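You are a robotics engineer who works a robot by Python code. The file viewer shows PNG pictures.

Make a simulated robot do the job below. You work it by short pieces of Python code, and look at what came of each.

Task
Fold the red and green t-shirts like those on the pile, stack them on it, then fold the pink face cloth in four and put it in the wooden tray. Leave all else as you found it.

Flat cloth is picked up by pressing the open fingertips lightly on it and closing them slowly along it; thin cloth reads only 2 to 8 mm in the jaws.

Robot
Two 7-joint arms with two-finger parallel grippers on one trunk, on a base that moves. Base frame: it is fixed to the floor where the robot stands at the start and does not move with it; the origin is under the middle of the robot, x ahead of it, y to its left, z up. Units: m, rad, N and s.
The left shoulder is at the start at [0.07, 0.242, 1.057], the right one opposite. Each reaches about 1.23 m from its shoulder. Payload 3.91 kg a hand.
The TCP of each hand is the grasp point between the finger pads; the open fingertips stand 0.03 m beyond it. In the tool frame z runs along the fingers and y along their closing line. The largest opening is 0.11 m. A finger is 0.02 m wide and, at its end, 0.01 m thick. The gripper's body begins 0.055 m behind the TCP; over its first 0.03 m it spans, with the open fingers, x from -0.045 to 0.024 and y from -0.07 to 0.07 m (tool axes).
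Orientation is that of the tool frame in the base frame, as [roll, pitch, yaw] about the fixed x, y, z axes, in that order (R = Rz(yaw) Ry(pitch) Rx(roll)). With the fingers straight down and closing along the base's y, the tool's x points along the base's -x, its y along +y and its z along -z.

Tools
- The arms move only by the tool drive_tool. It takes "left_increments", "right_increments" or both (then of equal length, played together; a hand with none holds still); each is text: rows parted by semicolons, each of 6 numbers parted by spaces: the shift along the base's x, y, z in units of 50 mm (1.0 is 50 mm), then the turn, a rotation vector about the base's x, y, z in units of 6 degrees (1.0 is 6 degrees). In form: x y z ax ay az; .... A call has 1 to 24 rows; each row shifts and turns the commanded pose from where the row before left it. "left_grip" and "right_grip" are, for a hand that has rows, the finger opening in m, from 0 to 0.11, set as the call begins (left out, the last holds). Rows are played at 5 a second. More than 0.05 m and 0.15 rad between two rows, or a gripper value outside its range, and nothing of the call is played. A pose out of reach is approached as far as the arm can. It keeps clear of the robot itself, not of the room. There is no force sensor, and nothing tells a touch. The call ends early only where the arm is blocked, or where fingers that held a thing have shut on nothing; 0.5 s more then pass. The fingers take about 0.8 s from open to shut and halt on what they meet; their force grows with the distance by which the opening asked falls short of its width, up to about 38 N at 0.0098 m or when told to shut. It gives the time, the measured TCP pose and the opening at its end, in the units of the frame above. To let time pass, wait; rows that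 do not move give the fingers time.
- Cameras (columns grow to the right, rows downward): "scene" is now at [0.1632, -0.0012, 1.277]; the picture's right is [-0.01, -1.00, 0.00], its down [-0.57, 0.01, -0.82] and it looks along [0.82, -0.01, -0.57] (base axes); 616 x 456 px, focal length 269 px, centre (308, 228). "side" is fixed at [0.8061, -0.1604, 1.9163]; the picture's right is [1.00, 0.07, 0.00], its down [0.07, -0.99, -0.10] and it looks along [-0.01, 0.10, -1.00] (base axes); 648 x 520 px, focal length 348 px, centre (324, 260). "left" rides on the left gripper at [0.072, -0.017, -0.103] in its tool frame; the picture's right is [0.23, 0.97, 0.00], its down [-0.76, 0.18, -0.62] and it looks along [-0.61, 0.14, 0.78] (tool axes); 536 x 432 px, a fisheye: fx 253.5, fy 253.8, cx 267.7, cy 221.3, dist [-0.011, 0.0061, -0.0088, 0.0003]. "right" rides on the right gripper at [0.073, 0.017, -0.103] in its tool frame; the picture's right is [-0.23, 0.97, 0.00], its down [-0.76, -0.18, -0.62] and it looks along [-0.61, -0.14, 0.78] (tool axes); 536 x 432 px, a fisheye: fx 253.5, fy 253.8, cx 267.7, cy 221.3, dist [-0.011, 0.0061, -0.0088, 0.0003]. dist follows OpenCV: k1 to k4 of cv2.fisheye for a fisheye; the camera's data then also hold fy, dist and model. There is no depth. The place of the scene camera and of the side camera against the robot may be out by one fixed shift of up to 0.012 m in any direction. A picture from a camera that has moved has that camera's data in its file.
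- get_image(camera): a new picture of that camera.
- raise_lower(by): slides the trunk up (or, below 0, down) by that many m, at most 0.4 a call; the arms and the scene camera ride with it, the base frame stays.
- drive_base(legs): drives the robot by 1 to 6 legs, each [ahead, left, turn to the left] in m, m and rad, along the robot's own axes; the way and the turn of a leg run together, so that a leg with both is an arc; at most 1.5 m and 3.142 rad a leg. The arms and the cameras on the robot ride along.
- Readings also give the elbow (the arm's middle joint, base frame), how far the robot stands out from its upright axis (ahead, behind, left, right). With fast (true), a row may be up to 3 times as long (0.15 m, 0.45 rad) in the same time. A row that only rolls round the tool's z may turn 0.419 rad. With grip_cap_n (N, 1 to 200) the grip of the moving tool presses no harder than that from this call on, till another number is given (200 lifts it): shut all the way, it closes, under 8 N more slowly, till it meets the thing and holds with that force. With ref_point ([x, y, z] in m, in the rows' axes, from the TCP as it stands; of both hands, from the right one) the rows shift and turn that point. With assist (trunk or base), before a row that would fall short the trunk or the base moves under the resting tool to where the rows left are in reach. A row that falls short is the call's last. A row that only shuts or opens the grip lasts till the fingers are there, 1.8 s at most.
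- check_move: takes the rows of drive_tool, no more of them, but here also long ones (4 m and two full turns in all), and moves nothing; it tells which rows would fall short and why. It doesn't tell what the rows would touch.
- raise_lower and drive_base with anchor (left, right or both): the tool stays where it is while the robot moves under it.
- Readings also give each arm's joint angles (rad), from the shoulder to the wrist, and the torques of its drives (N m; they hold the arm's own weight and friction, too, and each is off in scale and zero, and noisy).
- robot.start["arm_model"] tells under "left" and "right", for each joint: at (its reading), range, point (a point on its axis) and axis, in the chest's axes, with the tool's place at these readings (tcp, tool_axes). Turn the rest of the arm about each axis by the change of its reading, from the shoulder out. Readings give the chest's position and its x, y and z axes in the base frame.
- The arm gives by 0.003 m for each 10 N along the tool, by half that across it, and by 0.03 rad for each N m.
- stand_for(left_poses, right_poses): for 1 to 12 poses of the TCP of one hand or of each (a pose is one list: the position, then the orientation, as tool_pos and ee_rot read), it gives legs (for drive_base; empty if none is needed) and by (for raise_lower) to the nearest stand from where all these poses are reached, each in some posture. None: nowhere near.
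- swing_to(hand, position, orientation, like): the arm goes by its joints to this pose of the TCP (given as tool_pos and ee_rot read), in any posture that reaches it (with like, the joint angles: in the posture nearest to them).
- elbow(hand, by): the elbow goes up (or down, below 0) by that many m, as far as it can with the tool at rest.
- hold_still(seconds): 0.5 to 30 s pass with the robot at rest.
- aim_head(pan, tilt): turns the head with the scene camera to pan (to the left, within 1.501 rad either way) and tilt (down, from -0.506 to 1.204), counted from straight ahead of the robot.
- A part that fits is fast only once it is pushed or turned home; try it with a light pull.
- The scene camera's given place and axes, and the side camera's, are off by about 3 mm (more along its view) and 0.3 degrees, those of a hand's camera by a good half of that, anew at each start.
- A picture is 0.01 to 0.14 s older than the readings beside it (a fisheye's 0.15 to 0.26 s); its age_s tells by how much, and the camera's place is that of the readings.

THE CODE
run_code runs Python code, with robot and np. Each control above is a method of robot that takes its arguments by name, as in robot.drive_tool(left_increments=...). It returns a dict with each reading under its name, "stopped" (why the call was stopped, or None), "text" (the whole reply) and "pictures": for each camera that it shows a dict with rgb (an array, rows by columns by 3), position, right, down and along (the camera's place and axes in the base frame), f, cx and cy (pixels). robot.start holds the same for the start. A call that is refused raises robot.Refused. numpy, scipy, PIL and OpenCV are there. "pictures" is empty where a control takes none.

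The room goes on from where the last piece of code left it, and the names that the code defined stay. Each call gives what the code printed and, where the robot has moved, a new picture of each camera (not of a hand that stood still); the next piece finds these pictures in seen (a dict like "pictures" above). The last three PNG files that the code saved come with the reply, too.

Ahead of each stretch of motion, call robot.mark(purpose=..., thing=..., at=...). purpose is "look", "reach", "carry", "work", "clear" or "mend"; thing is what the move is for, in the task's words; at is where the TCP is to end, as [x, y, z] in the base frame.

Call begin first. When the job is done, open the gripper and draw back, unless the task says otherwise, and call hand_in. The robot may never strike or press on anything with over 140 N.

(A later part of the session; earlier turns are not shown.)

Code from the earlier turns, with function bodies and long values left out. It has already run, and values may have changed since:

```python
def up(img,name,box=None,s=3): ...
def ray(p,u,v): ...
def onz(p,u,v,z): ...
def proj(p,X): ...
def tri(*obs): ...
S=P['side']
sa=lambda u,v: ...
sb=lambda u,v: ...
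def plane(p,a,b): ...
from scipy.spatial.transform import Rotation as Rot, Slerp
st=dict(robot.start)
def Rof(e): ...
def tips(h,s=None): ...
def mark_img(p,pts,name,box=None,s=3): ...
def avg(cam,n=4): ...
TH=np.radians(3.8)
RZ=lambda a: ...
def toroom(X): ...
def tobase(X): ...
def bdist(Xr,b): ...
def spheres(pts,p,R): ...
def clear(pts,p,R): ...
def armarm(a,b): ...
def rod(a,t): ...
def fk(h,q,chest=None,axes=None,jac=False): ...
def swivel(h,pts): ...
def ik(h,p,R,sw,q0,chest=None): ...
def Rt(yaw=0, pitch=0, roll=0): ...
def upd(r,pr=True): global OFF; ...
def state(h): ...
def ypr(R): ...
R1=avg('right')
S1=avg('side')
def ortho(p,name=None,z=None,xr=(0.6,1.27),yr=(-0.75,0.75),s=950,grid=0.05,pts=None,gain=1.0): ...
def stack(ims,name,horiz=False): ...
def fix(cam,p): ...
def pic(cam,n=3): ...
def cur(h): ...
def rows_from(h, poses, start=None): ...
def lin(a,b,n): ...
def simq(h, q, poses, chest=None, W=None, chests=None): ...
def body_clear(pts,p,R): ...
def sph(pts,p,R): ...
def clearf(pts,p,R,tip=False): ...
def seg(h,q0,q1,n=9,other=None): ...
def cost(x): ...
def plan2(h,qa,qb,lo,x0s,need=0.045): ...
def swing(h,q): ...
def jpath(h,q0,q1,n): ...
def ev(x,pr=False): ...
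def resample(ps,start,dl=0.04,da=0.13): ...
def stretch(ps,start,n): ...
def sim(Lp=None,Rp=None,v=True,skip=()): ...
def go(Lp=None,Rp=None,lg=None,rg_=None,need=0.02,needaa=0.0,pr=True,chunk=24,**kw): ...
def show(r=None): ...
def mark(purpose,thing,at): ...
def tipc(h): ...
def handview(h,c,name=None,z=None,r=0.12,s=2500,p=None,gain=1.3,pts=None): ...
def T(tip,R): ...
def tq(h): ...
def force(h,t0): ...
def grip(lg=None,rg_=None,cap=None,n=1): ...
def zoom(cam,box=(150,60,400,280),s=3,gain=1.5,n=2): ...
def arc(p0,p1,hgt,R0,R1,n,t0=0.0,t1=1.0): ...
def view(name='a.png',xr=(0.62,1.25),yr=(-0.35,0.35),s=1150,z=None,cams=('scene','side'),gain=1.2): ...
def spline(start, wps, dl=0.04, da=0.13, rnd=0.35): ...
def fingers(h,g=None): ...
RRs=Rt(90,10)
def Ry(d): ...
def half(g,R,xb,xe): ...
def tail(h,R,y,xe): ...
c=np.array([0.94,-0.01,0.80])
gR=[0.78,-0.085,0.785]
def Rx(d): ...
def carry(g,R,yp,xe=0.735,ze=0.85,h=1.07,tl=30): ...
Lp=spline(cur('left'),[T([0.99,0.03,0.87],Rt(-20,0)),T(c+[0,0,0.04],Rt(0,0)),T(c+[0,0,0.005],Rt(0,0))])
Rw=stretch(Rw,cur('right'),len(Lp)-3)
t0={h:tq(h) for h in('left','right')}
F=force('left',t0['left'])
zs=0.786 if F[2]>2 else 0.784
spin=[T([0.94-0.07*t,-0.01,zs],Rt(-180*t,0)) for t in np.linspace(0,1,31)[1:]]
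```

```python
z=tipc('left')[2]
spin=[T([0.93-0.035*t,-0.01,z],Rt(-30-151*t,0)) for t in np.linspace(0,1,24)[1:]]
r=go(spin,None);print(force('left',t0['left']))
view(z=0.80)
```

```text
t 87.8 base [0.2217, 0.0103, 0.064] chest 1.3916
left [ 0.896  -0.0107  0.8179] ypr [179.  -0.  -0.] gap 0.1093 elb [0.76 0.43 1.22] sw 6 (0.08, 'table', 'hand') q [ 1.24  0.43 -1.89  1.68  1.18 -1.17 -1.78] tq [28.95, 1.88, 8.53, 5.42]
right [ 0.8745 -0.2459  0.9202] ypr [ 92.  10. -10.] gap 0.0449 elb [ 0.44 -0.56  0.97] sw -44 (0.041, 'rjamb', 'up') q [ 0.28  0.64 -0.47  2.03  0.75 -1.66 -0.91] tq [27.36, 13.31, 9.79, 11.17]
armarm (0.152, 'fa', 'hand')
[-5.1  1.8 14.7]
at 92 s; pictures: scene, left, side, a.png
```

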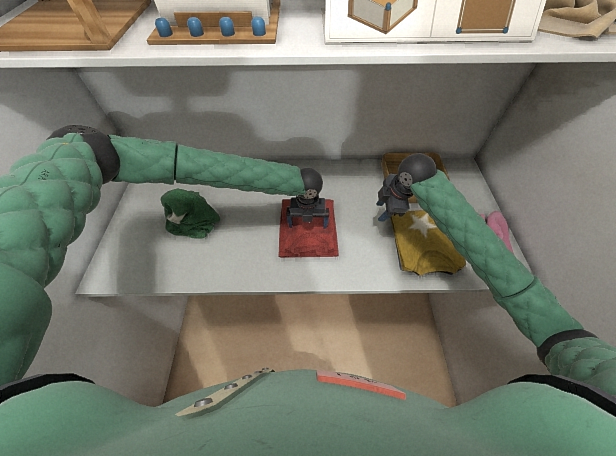

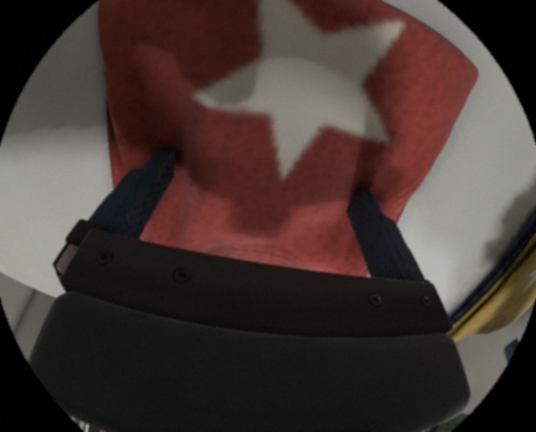

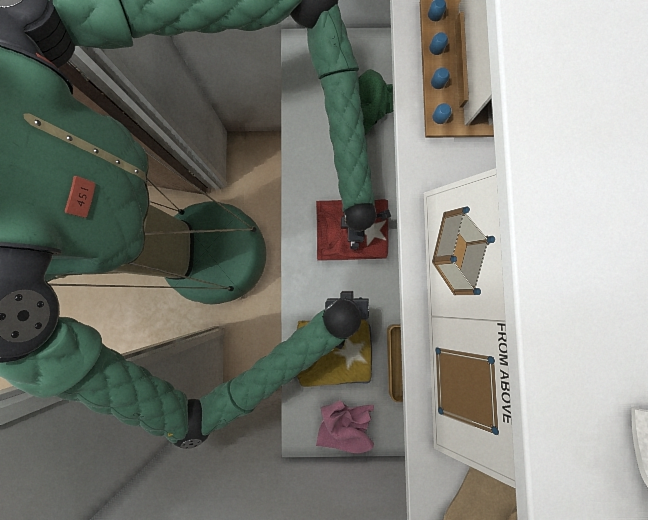

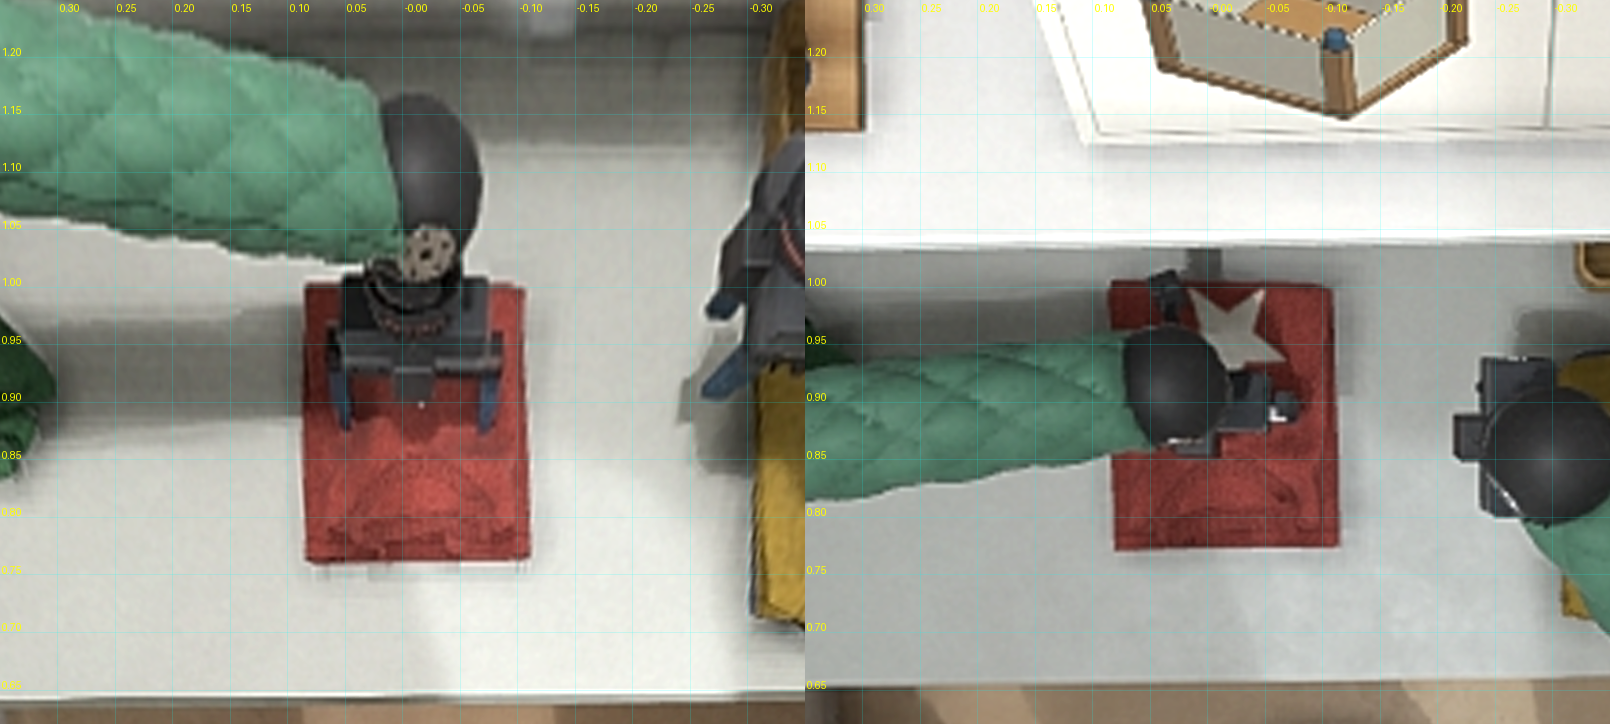

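```python
RLs=Rt(-90,8);RRs=Rt(90,8)
gl=np.array([0.804,0.052,0.786]);gr=np.array([0.804,-0.082,0.786])
mark('reach','red t-shirt',T(gl,RLs)[0])
r=go(lin(cur('left'),T([0.895,-0.01,0.83],Rt(-180,0)),2),None,pr=False)
Lp=spline(cur('left'),[T([0.85,0.04,0.86],Rt(-130,4)),T(gl+[0,0,0.05],RLs),T(gl+[0,0,0.025],RLs)])
Rp=spline(cur('right'),[T(gr+[0.01,-0.05,0.08],RRs),T(gr+[0,0,0.025],RRs)]);Rp=stretch(Rp,cur('right'),len(Lp))
sim(Lp,Rp)
r=go(Lp,Rp,lg=0.044,rg_=0.044)
stack([handview('left',gl,pts=fingers('left'),z=0.792),handview('right',gr,pts=fingers('right'),z=0.792)],'a.png',True)
view('b.png',z=0.795,xr=(0.65,1.05),yr=(-0.55,0.15))
```

```text
left n 13 clear (np.float64(0.089), 'ljamb', 'up', 12) err 0.000 q [ 1.05  0.69 -1.69  1.97  1.05 -1.2  -0.21] elb [0.67 0.55 1.17] sw -4
right n 13 clear (np.float64(0.044), 'rjamb', 'up', 0) err 0.000 q [ 0.27  0.43 -0.69  1.97  0.62 -1.78 -0.73] elb [ 0.45 -0.45  0.92] sw -55
armarm (0.075, 'hand', 'hand', 12)
t 97.4 base [0.2217, 0.0103, 0.064] chest 1.3918
left [0.8036 0.0553 0.8404] ypr [-90.   8.  -0.] gap 0.0442 elb [0.67 0.55 1.17] sw -4 (0.087, 'ljamb', 'up') q [ 1.05  0.68 -1.69  1.96  1.04 -1.19 -0.21] tq [28.93, 8.59, 14.85, 8.96]
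right [ 0.8041 -0.0857  0.8406] ypr [90.  8. -0.] gap 0.0449 elb [ 0.45 -0.46  0.92] sw -54 (0.061, 'rjamb', 'up') q [ 0.27  0.44 -0.7   1.97  0.62 -1.76 -0.73] tq [26.7, 3.04, 6.35, 12.86]
armarm (0.074, 'hand', 'hand')
at 98 s; pictures: scene, right, left, side, a.png, b.png
```

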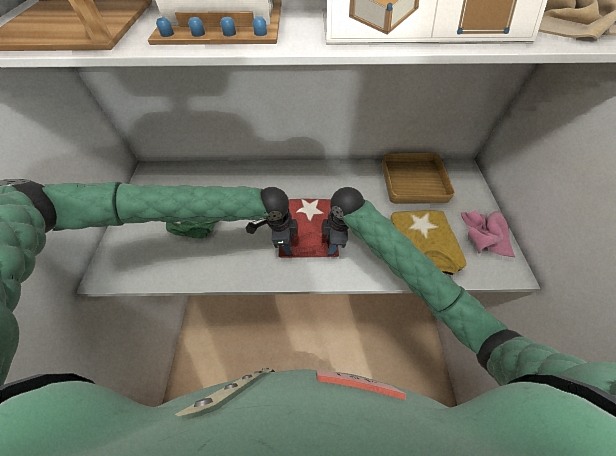

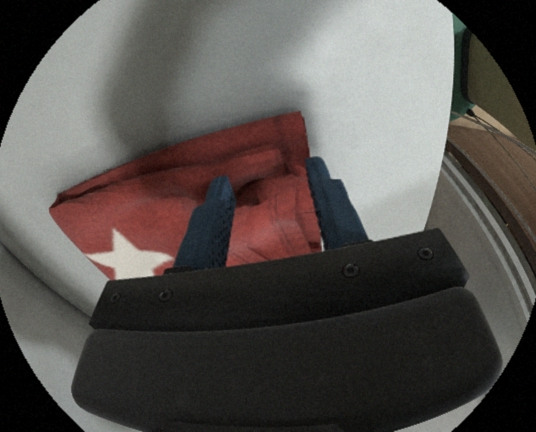

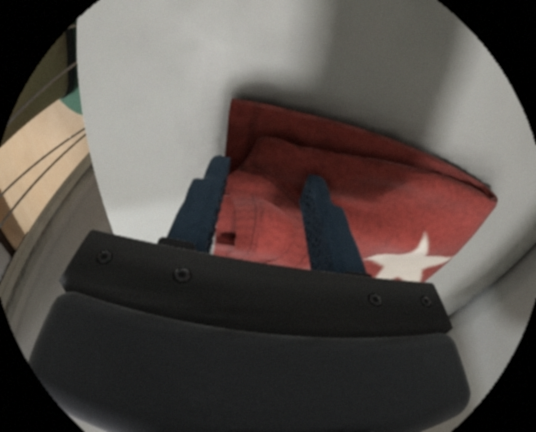

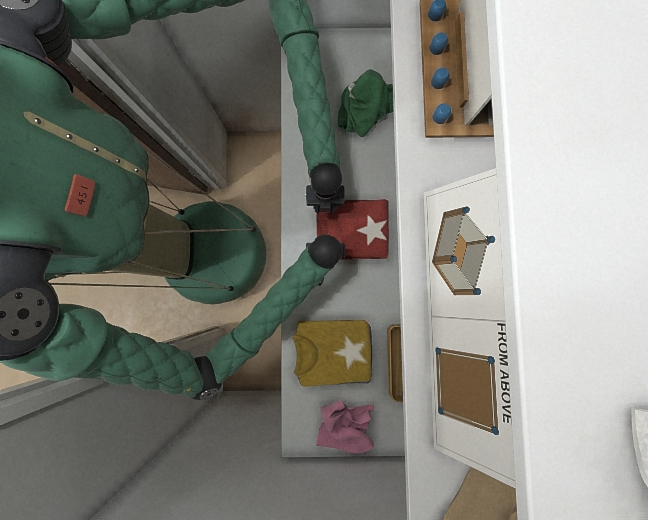

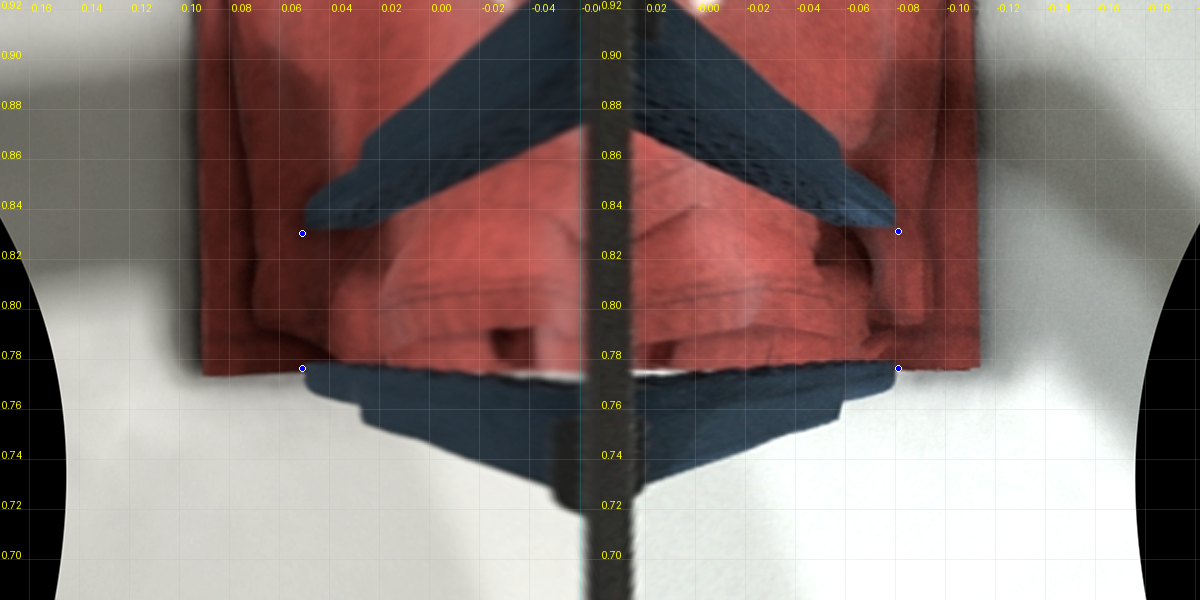

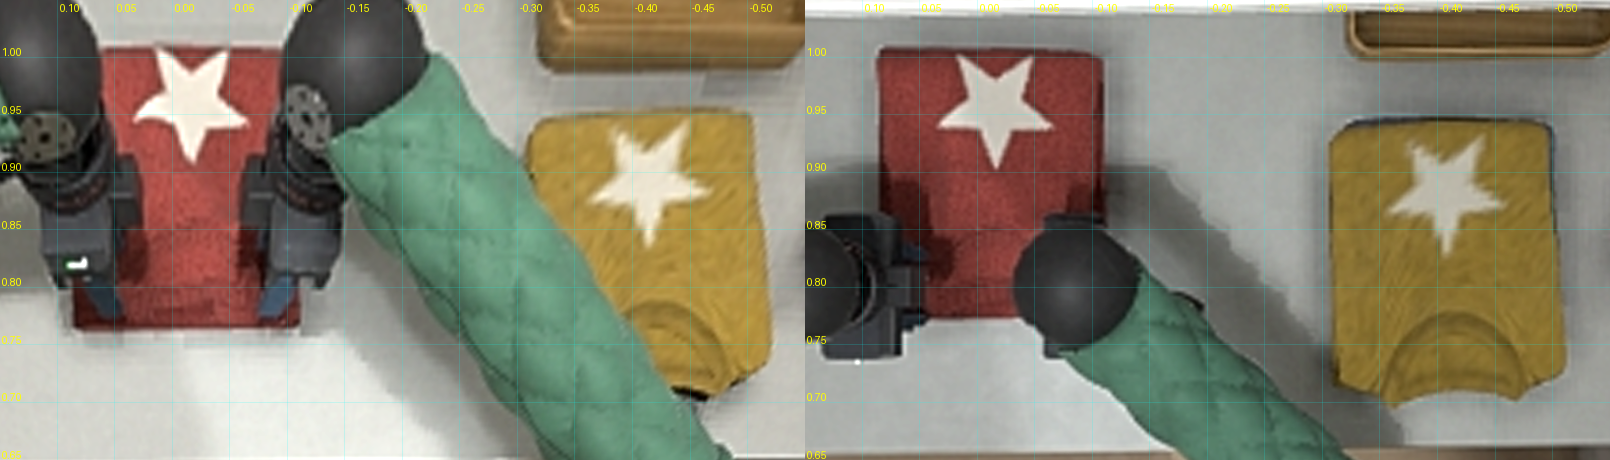

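```python
gl=np.array([0.807,0.056,0.7835]);gr=np.array([0.807,-0.077,0.7835])
t0={h:tq(h) for h in('left','right')}
r=go(lin(cur('left'),T(gl,Ry(2)@RLs),3),lin(cur('right'),T(gr,Ry(2)@RRs),3),pr=False,need=0.01)
print([(tipc(h).round(4),force(h,t0[h])) for h in t0])
r=grip(0.0,0.0,cap=7)
stack([zoom('left'),zoom('right')],'b.png',True)
for zz in (0.81,0.82):
    print(zz,[toroom(onz(fix('side',S),u,v,zz)).round(3) for u,v in [(298,322),(302,386),(371,322),(370,382),(293,338),(295,372)]])
print(tri((fix('side',S1),349.3,352.7),(R1,399,72)))
```

```text
[(array([0.8064, 0.0552, 0.7872]), array([ 1. , -4. ,  5.9])), (array([ 0.807 , -0.0783,  0.7872]), array([ 1.7, -1.1,  7.9]))]
t 102.0 gaps 0.0216 0.0209 None
0.81 [array([ 0.716, -0.312,  0.81 ]), array([ 0.73 , -0.507,  0.81 ]), array([ 0.946, -0.312,  0.81 ]), array([ 0.94 , -0.496,  0.81 ]), array([ 0.701, -0.362,  0.81 ]), array([ 0.708, -0.465,  0.81 ])]
0.82 [array([ 0.717, -0.312,  0.82 ]), array([ 0.73 , -0.505,  0.82 ]), array([ 0.944, -0.312,  0.82 ]), array([ 0.939, -0.493,  0.82 ]), array([ 0.702, -0.361,  0.82 ]), array([ 0.709, -0.463,  0.82 ])]
(array([ 0.9055, -0.3478,  0.8121]), [0.004, 0.004])
at 102 s; pictures: scene, right, left, side, b.png
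```

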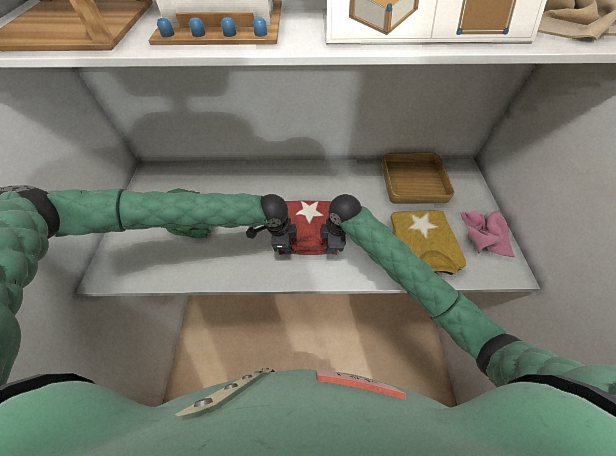

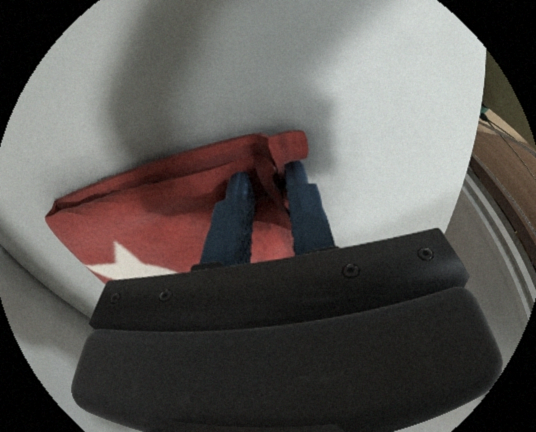

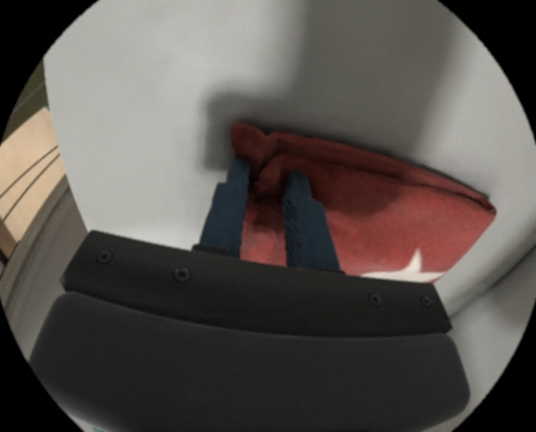

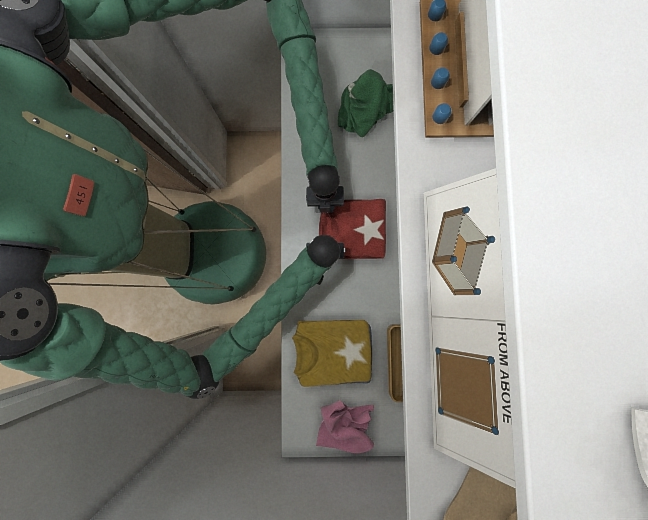

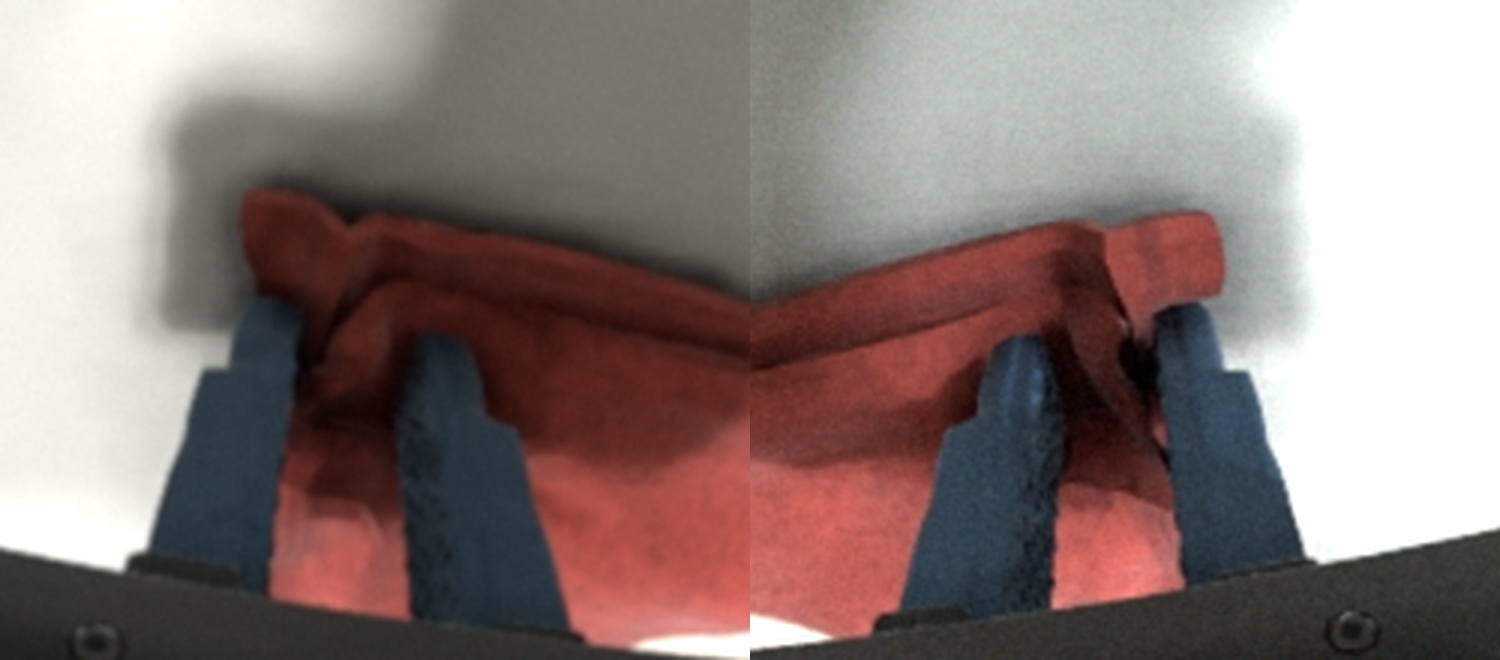

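```python
r=grip(0.0,0.0,cap=30)
stack([zoom('left'),zoom('right')],'b.png',True)
# simulate the carry
def state_q(h): return np.array(st[h+'_joint angles'])
dy=-0.404-(-0.0105)
def lift(h,g,R):
    return spline(cur(h),[T(g+[0.005,0,0.05],Ry(15)@R),T([0.875,g[1],1.0],Ry(30)@R),T([0.89,g[1]-0.03,1.08],Ry(35)@R)],dl=0.03)
LA=lift('left',gl,RLs);RA=lift('right',gr,RRs)
LB=lin(LA[-1],T([0.92,gl[1]+dy,1.08],Ry(35)@RLs),10);RB=lin(RA[-1],T([0.92,gr[1]+dy,1.08],Ry(35)@RRs),10)
sim(LA,RA);sim(LA+LB,RA+RB)
```

```text
t 103.3 gaps 0.0103 0.0103 None
left n 11 clear (np.float64(0.076), 'shelf', 'hand', 10) err 0.000 q [ 1.29  0.7  -1.56  2.23  0.7  -1.41 -0.03] elb [0.71 0.55 1.27] sw -5
right n 11 clear (np.float64(0.054), 'rjamb', 'up', 1) err 0.000 q [ 0.48  0.48 -0.61  2.28  0.42 -1.76 -0.74] elb [ 0.54 -0.48  0.98] sw -51
armarm (0.074, 'hand', 'hand', 0)
left n 21 clear (np.float64(0.055), 'shelf', 'up', 19) err 0.000 q [ 1.3  -0.01 -1.56  1.67  0.69 -1.53  0.06] elb [0.81 0.19 1.25] sw -11
right n 21 clear (np.float64(-0.042), 'rwall', 'up', 20) err 0.000 q [ 0.13  0.97 -0.03  2.11  0.94 -1.35 -1.13] elb [ 0.36 -0.69  1.09] sw -32
armarm (0.074, 'hand', 'hand', 0)
at 106 s; pictures: scene, right, left, side, b.png
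```

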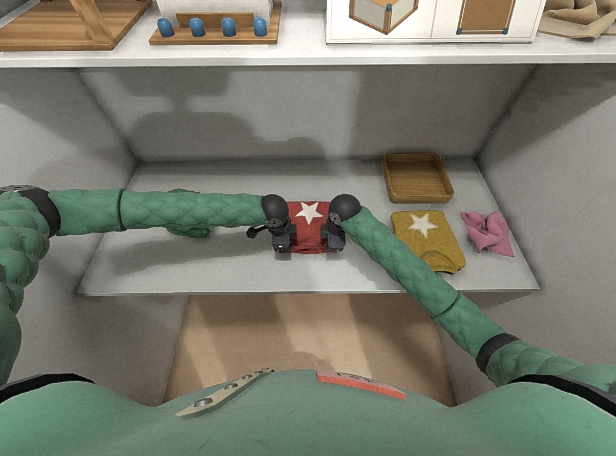

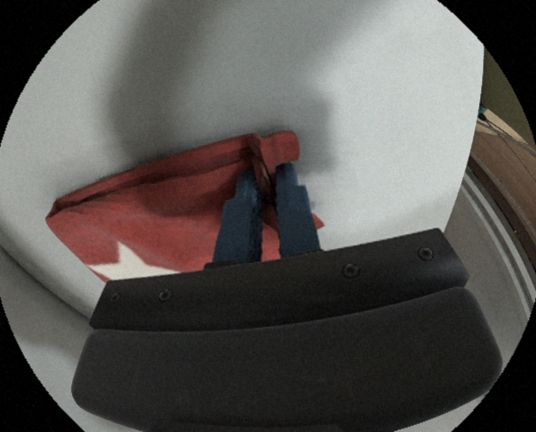

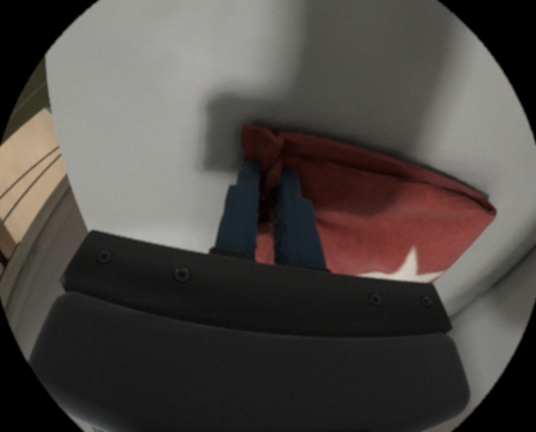

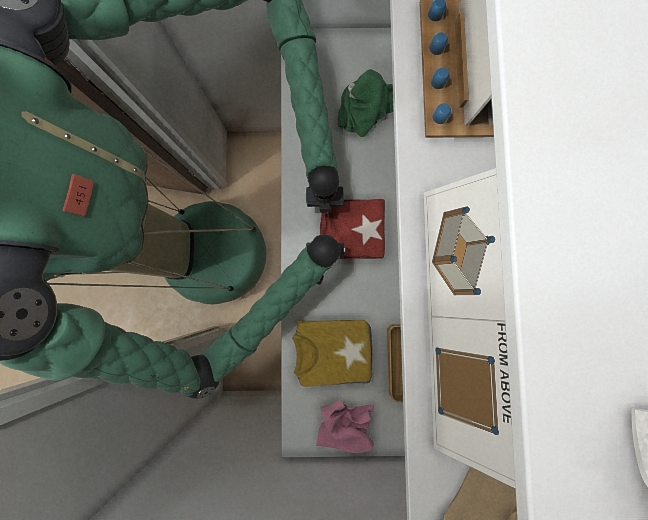

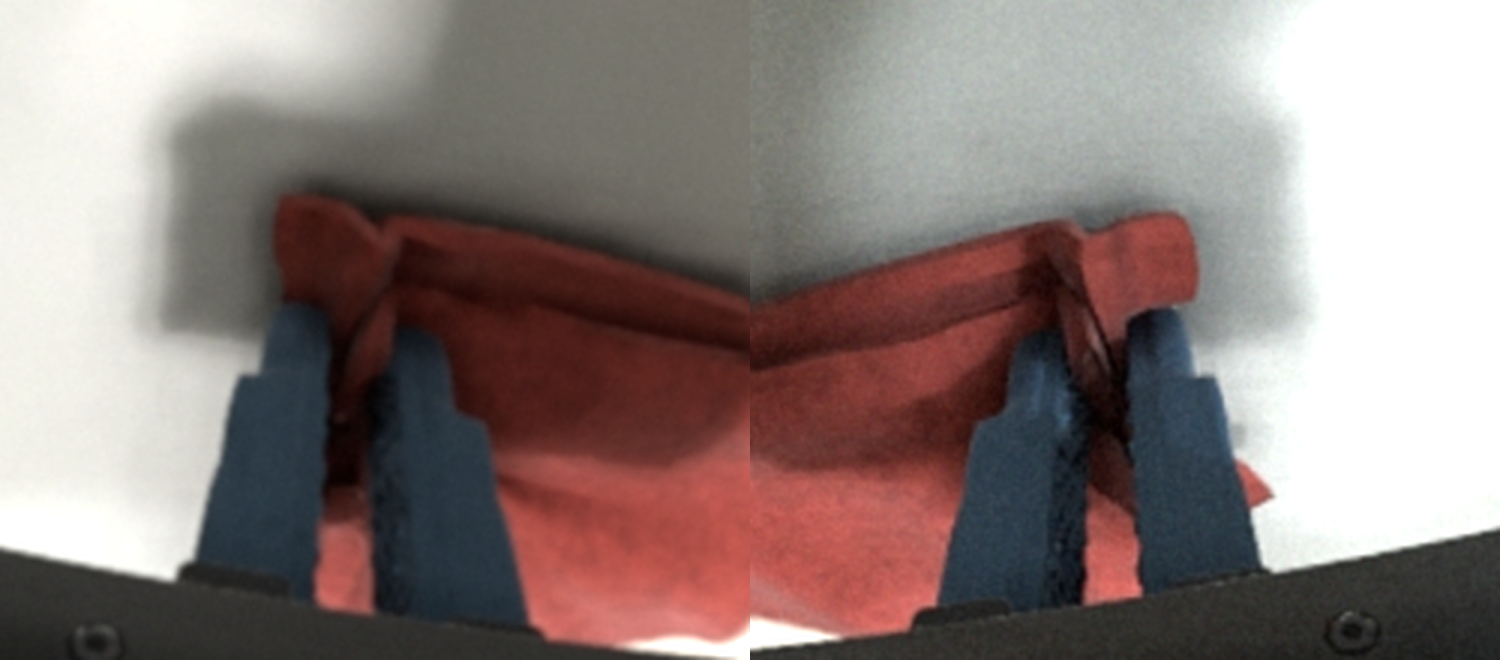

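```python
def lift(h,g,R,lean=0):
    return spline(cur(h),[T(g+[0.005,0,0.05],Ry(15)@R),T([0.88,g[1],0.96],Ry(30)@R),T([0.90,g[1]-0.05,1.04],Ry(35)@R)],dl=0.03)
def lay(s0,y,R,lean,tl,ztop=0.815,L=0.183,xf=0.944):
    Rl=lambda a,f=1:Rx(lean*f)@Ry(a)@R
    over=spline(s0,[T([xf-0.003,y,ztop+L+0.035],Rl(35))],dl=0.04)
    down=spline(over[-1],[T([xf-0.008,y,ztop+L-0.005],Rl(35)),T([xf-0.07,y,ztop+L-0.05],Rl(35)),T([xf-0.15,y,ztop+0.07],Rl(tl)),T([xf-L+0.004,y,ztop+0.022],Rl(tl))],dl=0.02)
    return over,down
RA=lift('right',gr,RRs);LA=lift('left',gl,RLs)
oA=simq('right',state_q('right'),RA);print(oA[-1][0].round(2),np.degrees(swivel('right',oA[-1][1])),toroom(oA[-1][1][3]).round(3))
for sw in (-80,-88):
  q,e=ik('right',tobase(RA[-1][0]),RZ(TH)@RA[-1][1],np.radians(sw),oA[-1][0]);print(sw,e.round(4),q.round(2),toroom(fk('right',q)[2][3]).round(3))
  for lean in (0,-8,-16):
    for tl in (15,30):
        a,b_=lay(RA[-1],gr[1]+dy,RRs,lean,tl);o=simq('right',q,a+b_)
        print('  ',lean,tl,[(clear(*k[1:4])[0],int(np.degrees(swivel('right',k[1])))) for k in o[3::5]+[o[-1]]],o[-1][0].round(2),round(max(k[4] for k in o),3))
```

```text
[ 0.43  0.53 -0.61  2.24  0.41 -1.66 -0.77] -49.30221419267826 [ 0.512 -0.503  0.972]
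-80 0.0 [ 0.22  0.11 -0.27  2.25  0.13 -1.8  -1.24] [ 0.437 -0.3    0.876]
   0 15 [(0.069, -74), (0.045, -69), (0.011, -67), (-0.023, -63), (-0.06, -61)] [-0.18  0.38  0.29  2.07  0.6  -1.71 -1.61] 0.0
   0 30 [(0.069, -74), (0.045, -69), (0.009, -67), (-0.06, -64), (-0.06, -62)] [-0.28  0.3   0.36  2.12  0.6  -1.43 -1.72] 0.0
   -8 15 [(0.068, -73), (0.04, -65), (0.005, -64), (-0.026, -60), (-0.06, -58)] [-0.19  0.41  0.22  2.1   0.47 -1.69 -1.57] 0.0
   -8 30 [(0.068, -73), (0.04, -65), (0.003, -64), (-0.06, -61), (-0.06, -59)] [-0.3   0.35  0.28  2.15  0.47 -1.4  -1.68] 0.0
   -16 15 [(0.066, -71), (0.036, -62), (0.002, -60), (-0.028, -58), (-0.06, -56)] [-0.2   0.45  0.14  2.13  0.33 -1.69 -1.53] 0.0
   -16 30 [(0.066, -71), (0.036, -62), (-0.0, -60), (-0.06, -57), (-0.06, -55)] [-0.32  0.4   0.2   2.18  0.32 -1.37 -1.61] 0.0
-88 0.0 [ 0.19 -0.01 -0.2   2.25  0.05 -1.82 -1.37] [ 0.423 -0.238  0.87 ]
   0 15 [(0.076, -83), (0.064, -78), (0.037, -76), (-0.005, -72), (-0.055, -70)] [-0.14  0.25  0.36  2.07  0.51 -1.78 -1.73] 0.0
   0 30 [(0.076, -83), (0.064, -78), (0.035, -76), (-0.038, -73), (-0.034, -71)] [-0.23  0.17  0.43  2.12  0.55 -1.51 -1.85] 0.0
   -8 15 [(0.076, -81), (0.058, -74), (0.025, -73), (-0.013, -69), (-0.06, -67)] [-0.16  0.28  0.29  2.1   0.38 -1.75 -1.7 ] 0.0
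   -8 30 [(0.076, -81), (0.058, -74), (0.023, -72), (-0.053, -70), (-0.051, -68)] [-0.26  0.22  0.36  2.15  0.42 -1.46 -1.81] 0.0
   -16 15 [(0.076, -79), (0.052, -70), (0.016, -69), (-0.018, -67), (-0.06, -65)] [-0.17  0.32  0.21  2.13  0.25 -1.73 -1.67] 0.0
   -16 30 [(0.076, -79), (0.052, -70), (0.013, -69), (-0.06, -66), (-0.06, -64)] [-0.29  0.27  0.27  2.18  0.28 -1.42 -1.76] 0.0
at 106 s; pictures: none, as the robot has not moved
```

```python
keep=dict(st)
def lowest(h,pose,q):
    best=None
    for sw in np.arange(-70,-101,-3):
        qq,e=ik(h,tobase(pose[0]),RZ(TH)@pose[1],np.radians(sw),q);z=fk(h,qq)[2][3][2]
        if e<0.002 and (best is None or z<best[0]):best=(z,sw,qq)
    return best
def setbase(dx=0,dyy=0,dz=0,dth=0,ref=None):
    ref=ref or keep
    b=np.array([*ref['robot x, y, heading'][:2],0]);c=np.array(ref['chest position'])
    nb=b+tobase([dx,dyy,0]);Rr_=RZ(np.radians(dth))
    st['chest position']=list(nb+Rr_@(c-b)+[0,0,dz]);st['chest axes']=list(np.array(ref['chest axes'])@Rr_.T)
    for h in('left','right'):
        d=np.array(ref[h+'_tool_pos'])-fk(h,ref[h+'_joint angles'],ref['chest position'],ref['chest axes'])[0]
        st[h+'_tool_pos']=list(fk(h,ref[h+'_joint angles'])[0]+d)
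for base in [(0,0,0,0),(0,0,0.09,0),(0,0.04,0.09,0),(-0.08,0.02,0.0,0),(0.08,0.0,0.09,0),(0.0,0.0,0.0,15),(0.0,0.0,0.09,15)]:
  setbase(*base)
  for l0,tl in ((0,15),(0,25),(-10,20)):
    a,b_=lay(RA[-1],gr[1]+dy,RRs,0,tl);p0=T([0.941,gr[1]+dy,1.033],Rx(l0)@Ry(35)@RRs)
    z,sw,q=lowest('right',p0,np.array([0.1,0.1,0.1,2.1,0.3,-1.6,-1.5]));o=simq('right',q,b_)
    print(base,l0,tl,sw,[(clear(*k[1:4])[0],int(np.degrees(swivel('right',k[1])))) for k in o[3::4]+[o[-1]]],o[-1][0].round(2),round(max(k[4] for k in o),3))
st.update(keep)
```

```text
(0, 0, 0, 0) 0 15 -91 [(0.076, -90), (0.074, -87), (0.043, -84), (0.032, -83)] [-0.06  0.08  0.48  2.07  0.35 -1.87 -1.92] 0.0
(0, 0, 0, 0) 0 25 -91 [(0.076, -90), (0.074, -88), (0.047, -85), (0.049, -84)] [-0.11  0.03  0.53  2.11  0.41 -1.7  -1.99] 0.0
(0, 0, 0, 0) -10 20 -91 [(0.076, -94), (0.076, -92), (0.076, -89), (0.061, -88)] [-0.05 -0.01  0.55  2.09  0.33 -1.81 -2.02] 0.0
(0, 0, 0.09, 0) 0 15 -91 [(0.076, -90), (0.067, -87), (0.043, -84), (0.043, -83)] [-0.1   0.04  0.47  1.94  0.33 -1.69 -1.98] 0.0
(0, 0, 0.09, 0) 0 25 -91 [(0.076, -90), (0.067, -87), (0.057, -85), (0.054, -84)] [-0.15 -0.    0.52  1.97  0.4  -1.52 -2.06] 0.0
(0, 0, 0.09, 0) -10 20 -91 [(0.076, -93), (0.076, -91), (0.072, -88), (0.061, -87)] [-0.11 -0.02  0.53  1.96  0.33 -1.62 -2.07] 0.0
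(0, 0.04, 0.09, 0) 0 15 -91 [(0.114, -90), (0.094, -87), (0.07, -83), (0.067, -82)] [-0.08  0.07  0.53  1.9   0.35 -1.7  -2.03] 0.0
(0, 0.04, 0.09, 0) 0 25 -91 [(0.114, -90), (0.096, -87), (0.085, -84), (0.054, -83)] [-0.12  0.02  0.58  1.93  0.43 -1.54 -2.11] 0.0
(0, 0.04, 0.09, 0) -10 20 -91 [(0.114, -93), (0.114, -90), (0.092, -87), (0.061, -86)] [-0.08  0.    0.59  1.92  0.35 -1.64 -2.12] 0.0
(-0.08, 0.02, 0.0, 0) 0 15 -91 [(0.069, -90), (0.055, -87), (0.031, -84), (0.021, -84)] [ 0.07  0.13  0.44  1.91  0.34 -1.84 -1.9 ] 0.0
(-0.08, 0.02, 0.0, 0) 0 25 -91 [(0.069, -90), (0.056, -88), (0.034, -86), (0.036, -85)] [ 0.02  0.09  0.48  1.96  0.39 -1.68 -1.97] 0.0
(-0.08, 0.02, 0.0, 0) -10 20 -91 [(0.083, -94), (0.077, -92), (0.063, -90), (0.059, -89)] [ 0.08  0.05  0.51  1.94  0.31 -1.79 -2.  ] 0.0
(0.08, 0.0, 0.09, 0) 0 15 -91 [(0.114, -89), (0.1, -86), (0.076, -83), (0.067, -82)] [-0.22 -0.02  0.55  2.06  0.35 -1.7  -2.05] 0.0
(0.08, 0.0, 0.09, 0) 0 25 -91 [(0.114, -89), (0.102, -87), (0.085, -83), (0.054, -82)] [-0.26 -0.07  0.6   2.08  0.44 -1.53 -2.14] 0.0
(0.08, 0.0, 0.09, 0) -10 20 -91 [(0.114, -92), (0.114, -89), (0.092, -86), (0.061, -85)] [-0.22 -0.08  0.6   2.07  0.37 -1.63 -2.13] 0.0
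(0.0, 0.0, 0.0, 15) 0 15 -91 [(0.114, -89), (0.114, -86), (0.079, -82), (0.067, -81)] [-0.15  0.02  0.84  2.14  0.39 -1.88 -2.  ] 0.0
(0.0, 0.0, 0.0, 15) 0 25 -91 [(0.114, -89), (0.114, -87), (0.085, -84), (0.054, -82)] [-0.17 -0.05  0.9   2.17  0.46 -1.72 -2.08] 0.0
(0.0, 0.0, 0.0, 15) -10 20 -91 [(0.114, -94), (0.114, -91), (0.092, -88), (0.061, -86)] [-0.11 -0.06  0.91  2.16  0.38 -1.83 -2.1 ] 0.0
(0.0, 0.0, 0.09, 15) 0 15 -91 [(0.114, -89), (0.11, -86), (0.085, -83), (0.067, -82)] [-0.17 -0.03  0.83  2.01  0.36 -1.71 -2.07] 0.0
(0.0, 0.0, 0.09, 15) 0 25 -91 [(0.114, -89), (0.112, -87), (0.085, -83), (0.054, -82)] [-0.2  -0.1   0.88  2.03  0.45 -1.55 -2.15] 0.0
(0.0, 0.0, 0.09, 15) -10 20 -91 [(0.114, -93), (0.114, -90), (0.092, -86), (0.061, -85)] [-0.15 -0.09  0.89  2.02  0.37 -1.64 -2.15] 0.0
at 106 s; pictures: none, as the robot has not moved
```

```python
mark('carry','red t-shirt',[0.75,-0.47,0.865])
r=go(LA,RA,need=0.01)
stack([zoom('left',(0,0,536,300),1.5),zoom('right',(0,0,536,300),1.5)],'c.png',True)
up(pic('scene')['rgb'],'a.png',(220,110,440,290),4)
```

```text
t 110.2 base [0.2217, 0.0103, 0.064] chest 1.3918
left [0.8832 0.0119 1.0591] ypr [-94.   7.  35.] gap 0.0086 elb [0.72 0.54 1.24] sw -6 (0.091, 'ljamb', 'sh') q [ 1.24  0.66 -1.59  2.19  0.61 -1.39 -0.01] tq [30.79, 4.12, 16.18, 6.83]
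right [ 0.8825 -0.1313  1.0593] ypr [ 95.   6. -35.] gap 0.0084 elb [ 0.51 -0.51  0.97] sw -49 (0.065, 'rjamb', 'up') q [ 0.42  0.53 -0.61  2.25  0.4  -1.66 -0.76] tq [29.21, 5.8, 7.98, 9.58]
armarm (0.076, 'hand', 'hand')
at 110 s; pictures: scene, right, left, side, c.png, a.png
```

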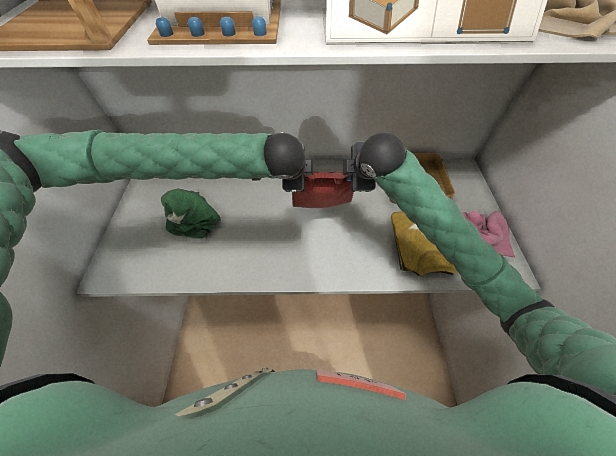

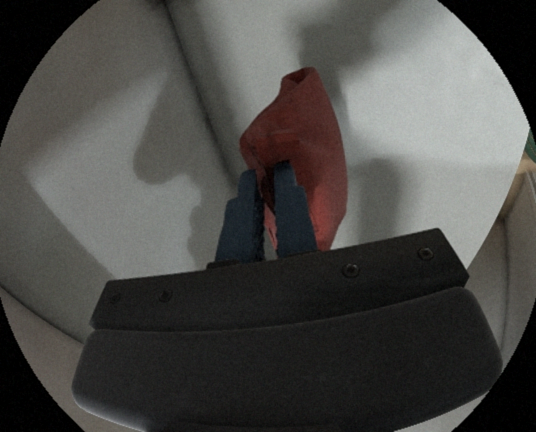

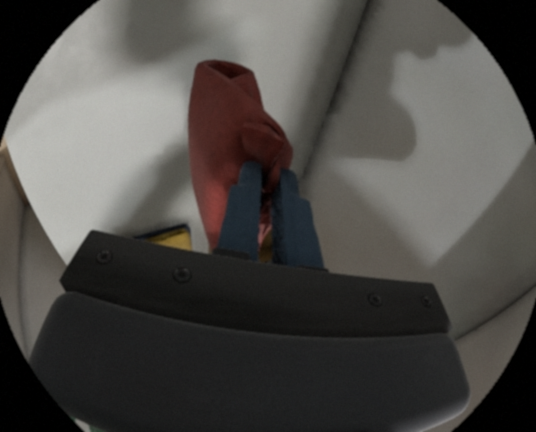

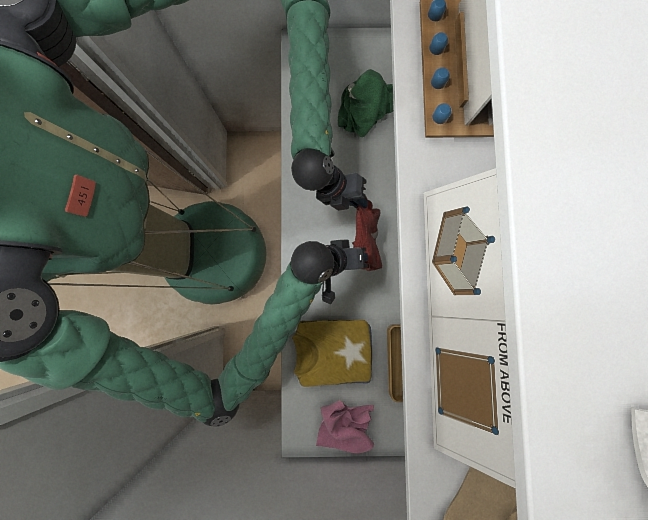

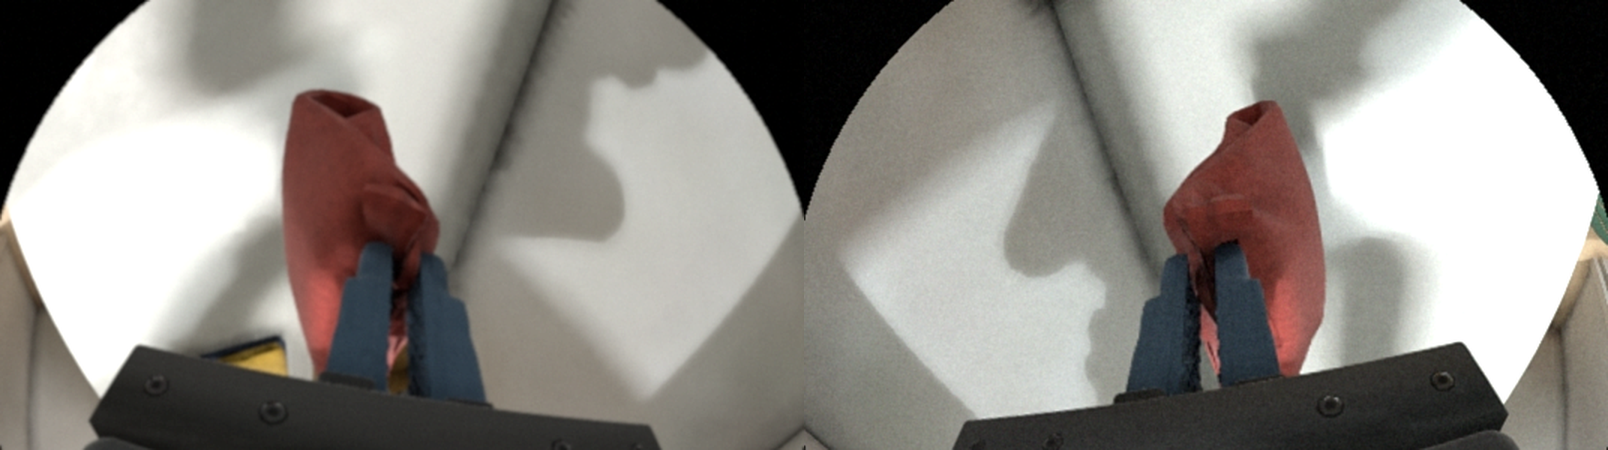

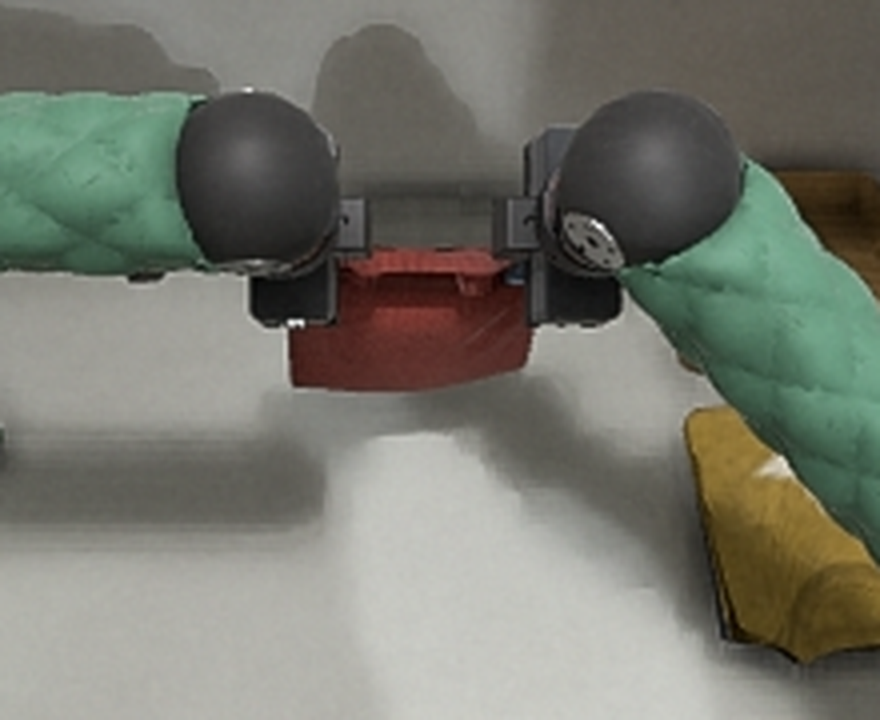

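```python
Cn=pic('scene');Ln=pic('left');Rn=pic('right')
X,e=tri((Cn,293,206),(Ln,203,62));print(toroom(X),e)
X,e=tri((Cn,352,201),(Rn,312,69));print(toroom(X),e)
r=upd(robot.elbow(hand='right',by=-0.10))
yl=gl[1]+dy;yr=gr[1]+dy
LB=spline(cur('left'),[T([0.935,yl,1.04],Rx(-10)@Ry(35)@RLs)],dl=0.03);RB=spline(cur('right'),[T([0.935,yr,1.04],Rx(-10)@Ry(35)@RRs)],dl=0.03)
sim(LB,RB)
```

```text
[0.91851189 0.03760932 0.8664    ] [0.0011, 0.0011]
[ 0.929595   -0.15615119  0.884     ] [0.0046, 0.0046]
t 112.4 base [0.2217, 0.0103, 0.064] chest 1.3917
left [0.8833 0.0124 1.0589] ypr [-94.   7.  35.] gap 0.0086 elb [0.72 0.53 1.24] sw -6 (0.089, 'ljamb', 'sh') q [ 1.24  0.65 -1.59  2.19  0.61 -1.39 -0.01] tq [30.94, 4.45, 16.2, 7.31]
right [ 0.8826 -0.1303  1.0591] ypr [ 94.   6. -35.] gap 0.0084 elb [ 0.43 -0.27  0.87] sw -84 (0.078, 'rjamb', 'sh') q [ 0.19  0.06 -0.24  2.25  0.09 -1.79 -1.3 ] tq [25.74, -4.43, -0.24, 12.15]
armarm (0.075, 'hand', 'hand')
left n 12 clear (np.float64(0.083), 'shelf', 'fa', 11) err 0.000 q [ 1.21  0.04 -1.54  1.69  0.58 -1.37  0.11] elb [0.79 0.22 1.2 ] sw -15
right n 12 clear (np.float64(0.047), 'rjamb', 'up', 11) err 0.000 q [ 0.18  0.4   0.21  2.1   0.46 -1.71 -1.64] elb [ 0.41 -0.47  0.91] sw -69
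armarm (0.074, 'hand', 'hand', 2)
at 113 s; pictures: scene, side
```

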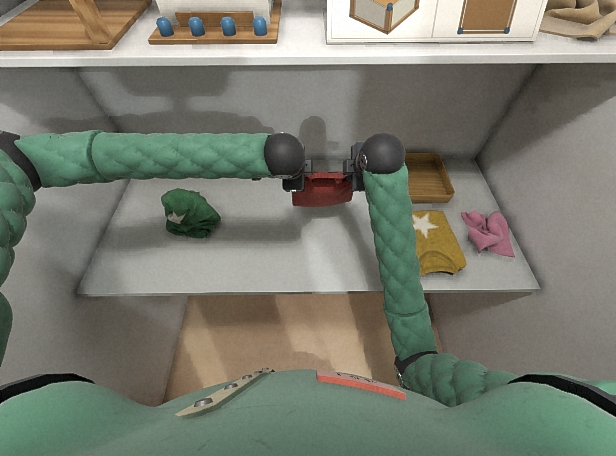

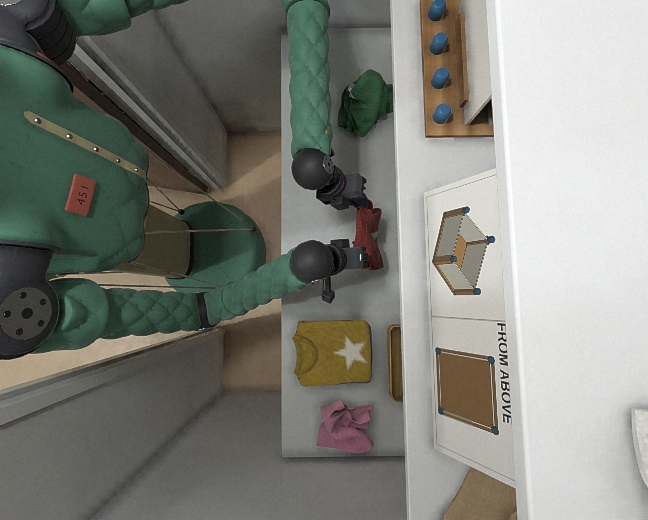

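```python
yl=gl[1]-0.397;yr=gr[1]-0.397
def ease(a,b,n):
    sl=Slerp([0,1],Rot.from_matrix([a[1],b[1]]));out=[]
    for t in np.linspace(0,1,n+1)[1:]:
        s=t*t*(3-2*t);out.append((np.array(a[0])+(np.array(b[0])-a[0])*s,sl(s).as_matrix()))
    return out
LB=ease(cur('left'),T([0.93,yl,1.025],Rx(-10)@Ry(35)@RLs),14);RB=ease(cur('right'),T([0.93,yr,1.025],Rx(-10)@Ry(35)@RRs),14)
r=go(LB,RB,pr=False)
r=upd(robot.elbow(hand='right',by=-0.08))
stack([zoom('left',(0,0,536,300),1.5),zoom('right',(0,0,536,300),1.5)],'c.png',True)
view('b.png',z=0.812,xr=(0.65,1.05),yr=(-0.65,-0.15),s=1500)
```

```text
t 118.1 base [0.2217, 0.0103, 0.064] chest 1.3924
left [ 0.9131 -0.3328  1.0482] ypr [-95.  16.  36.] gap 0.0084 elb [0.79 0.22 1.2 ] sw -15 (0.095, 'ljamb', 'sh') q [ 1.2   0.05 -1.56  1.7   0.55 -1.36  0.13] tq [34.5, -10.15, 17.53, 7.42]
right [ 0.9132 -0.4739  1.05  ] ypr [ 95.  -3. -35.] gap 0.0084 elb [ 0.43 -0.37  0.88] sw -83 (0.072, 'rjamb', 'up') q [ 0.21  0.21  0.33  2.1   0.32 -1.76 -1.85] tq [25.67, 12.26, 0.0, 12.61]
armarm (0.074, 'hand', 'hand')
at 119 s; pictures: scene, right, left, side, c.png, b.png
```

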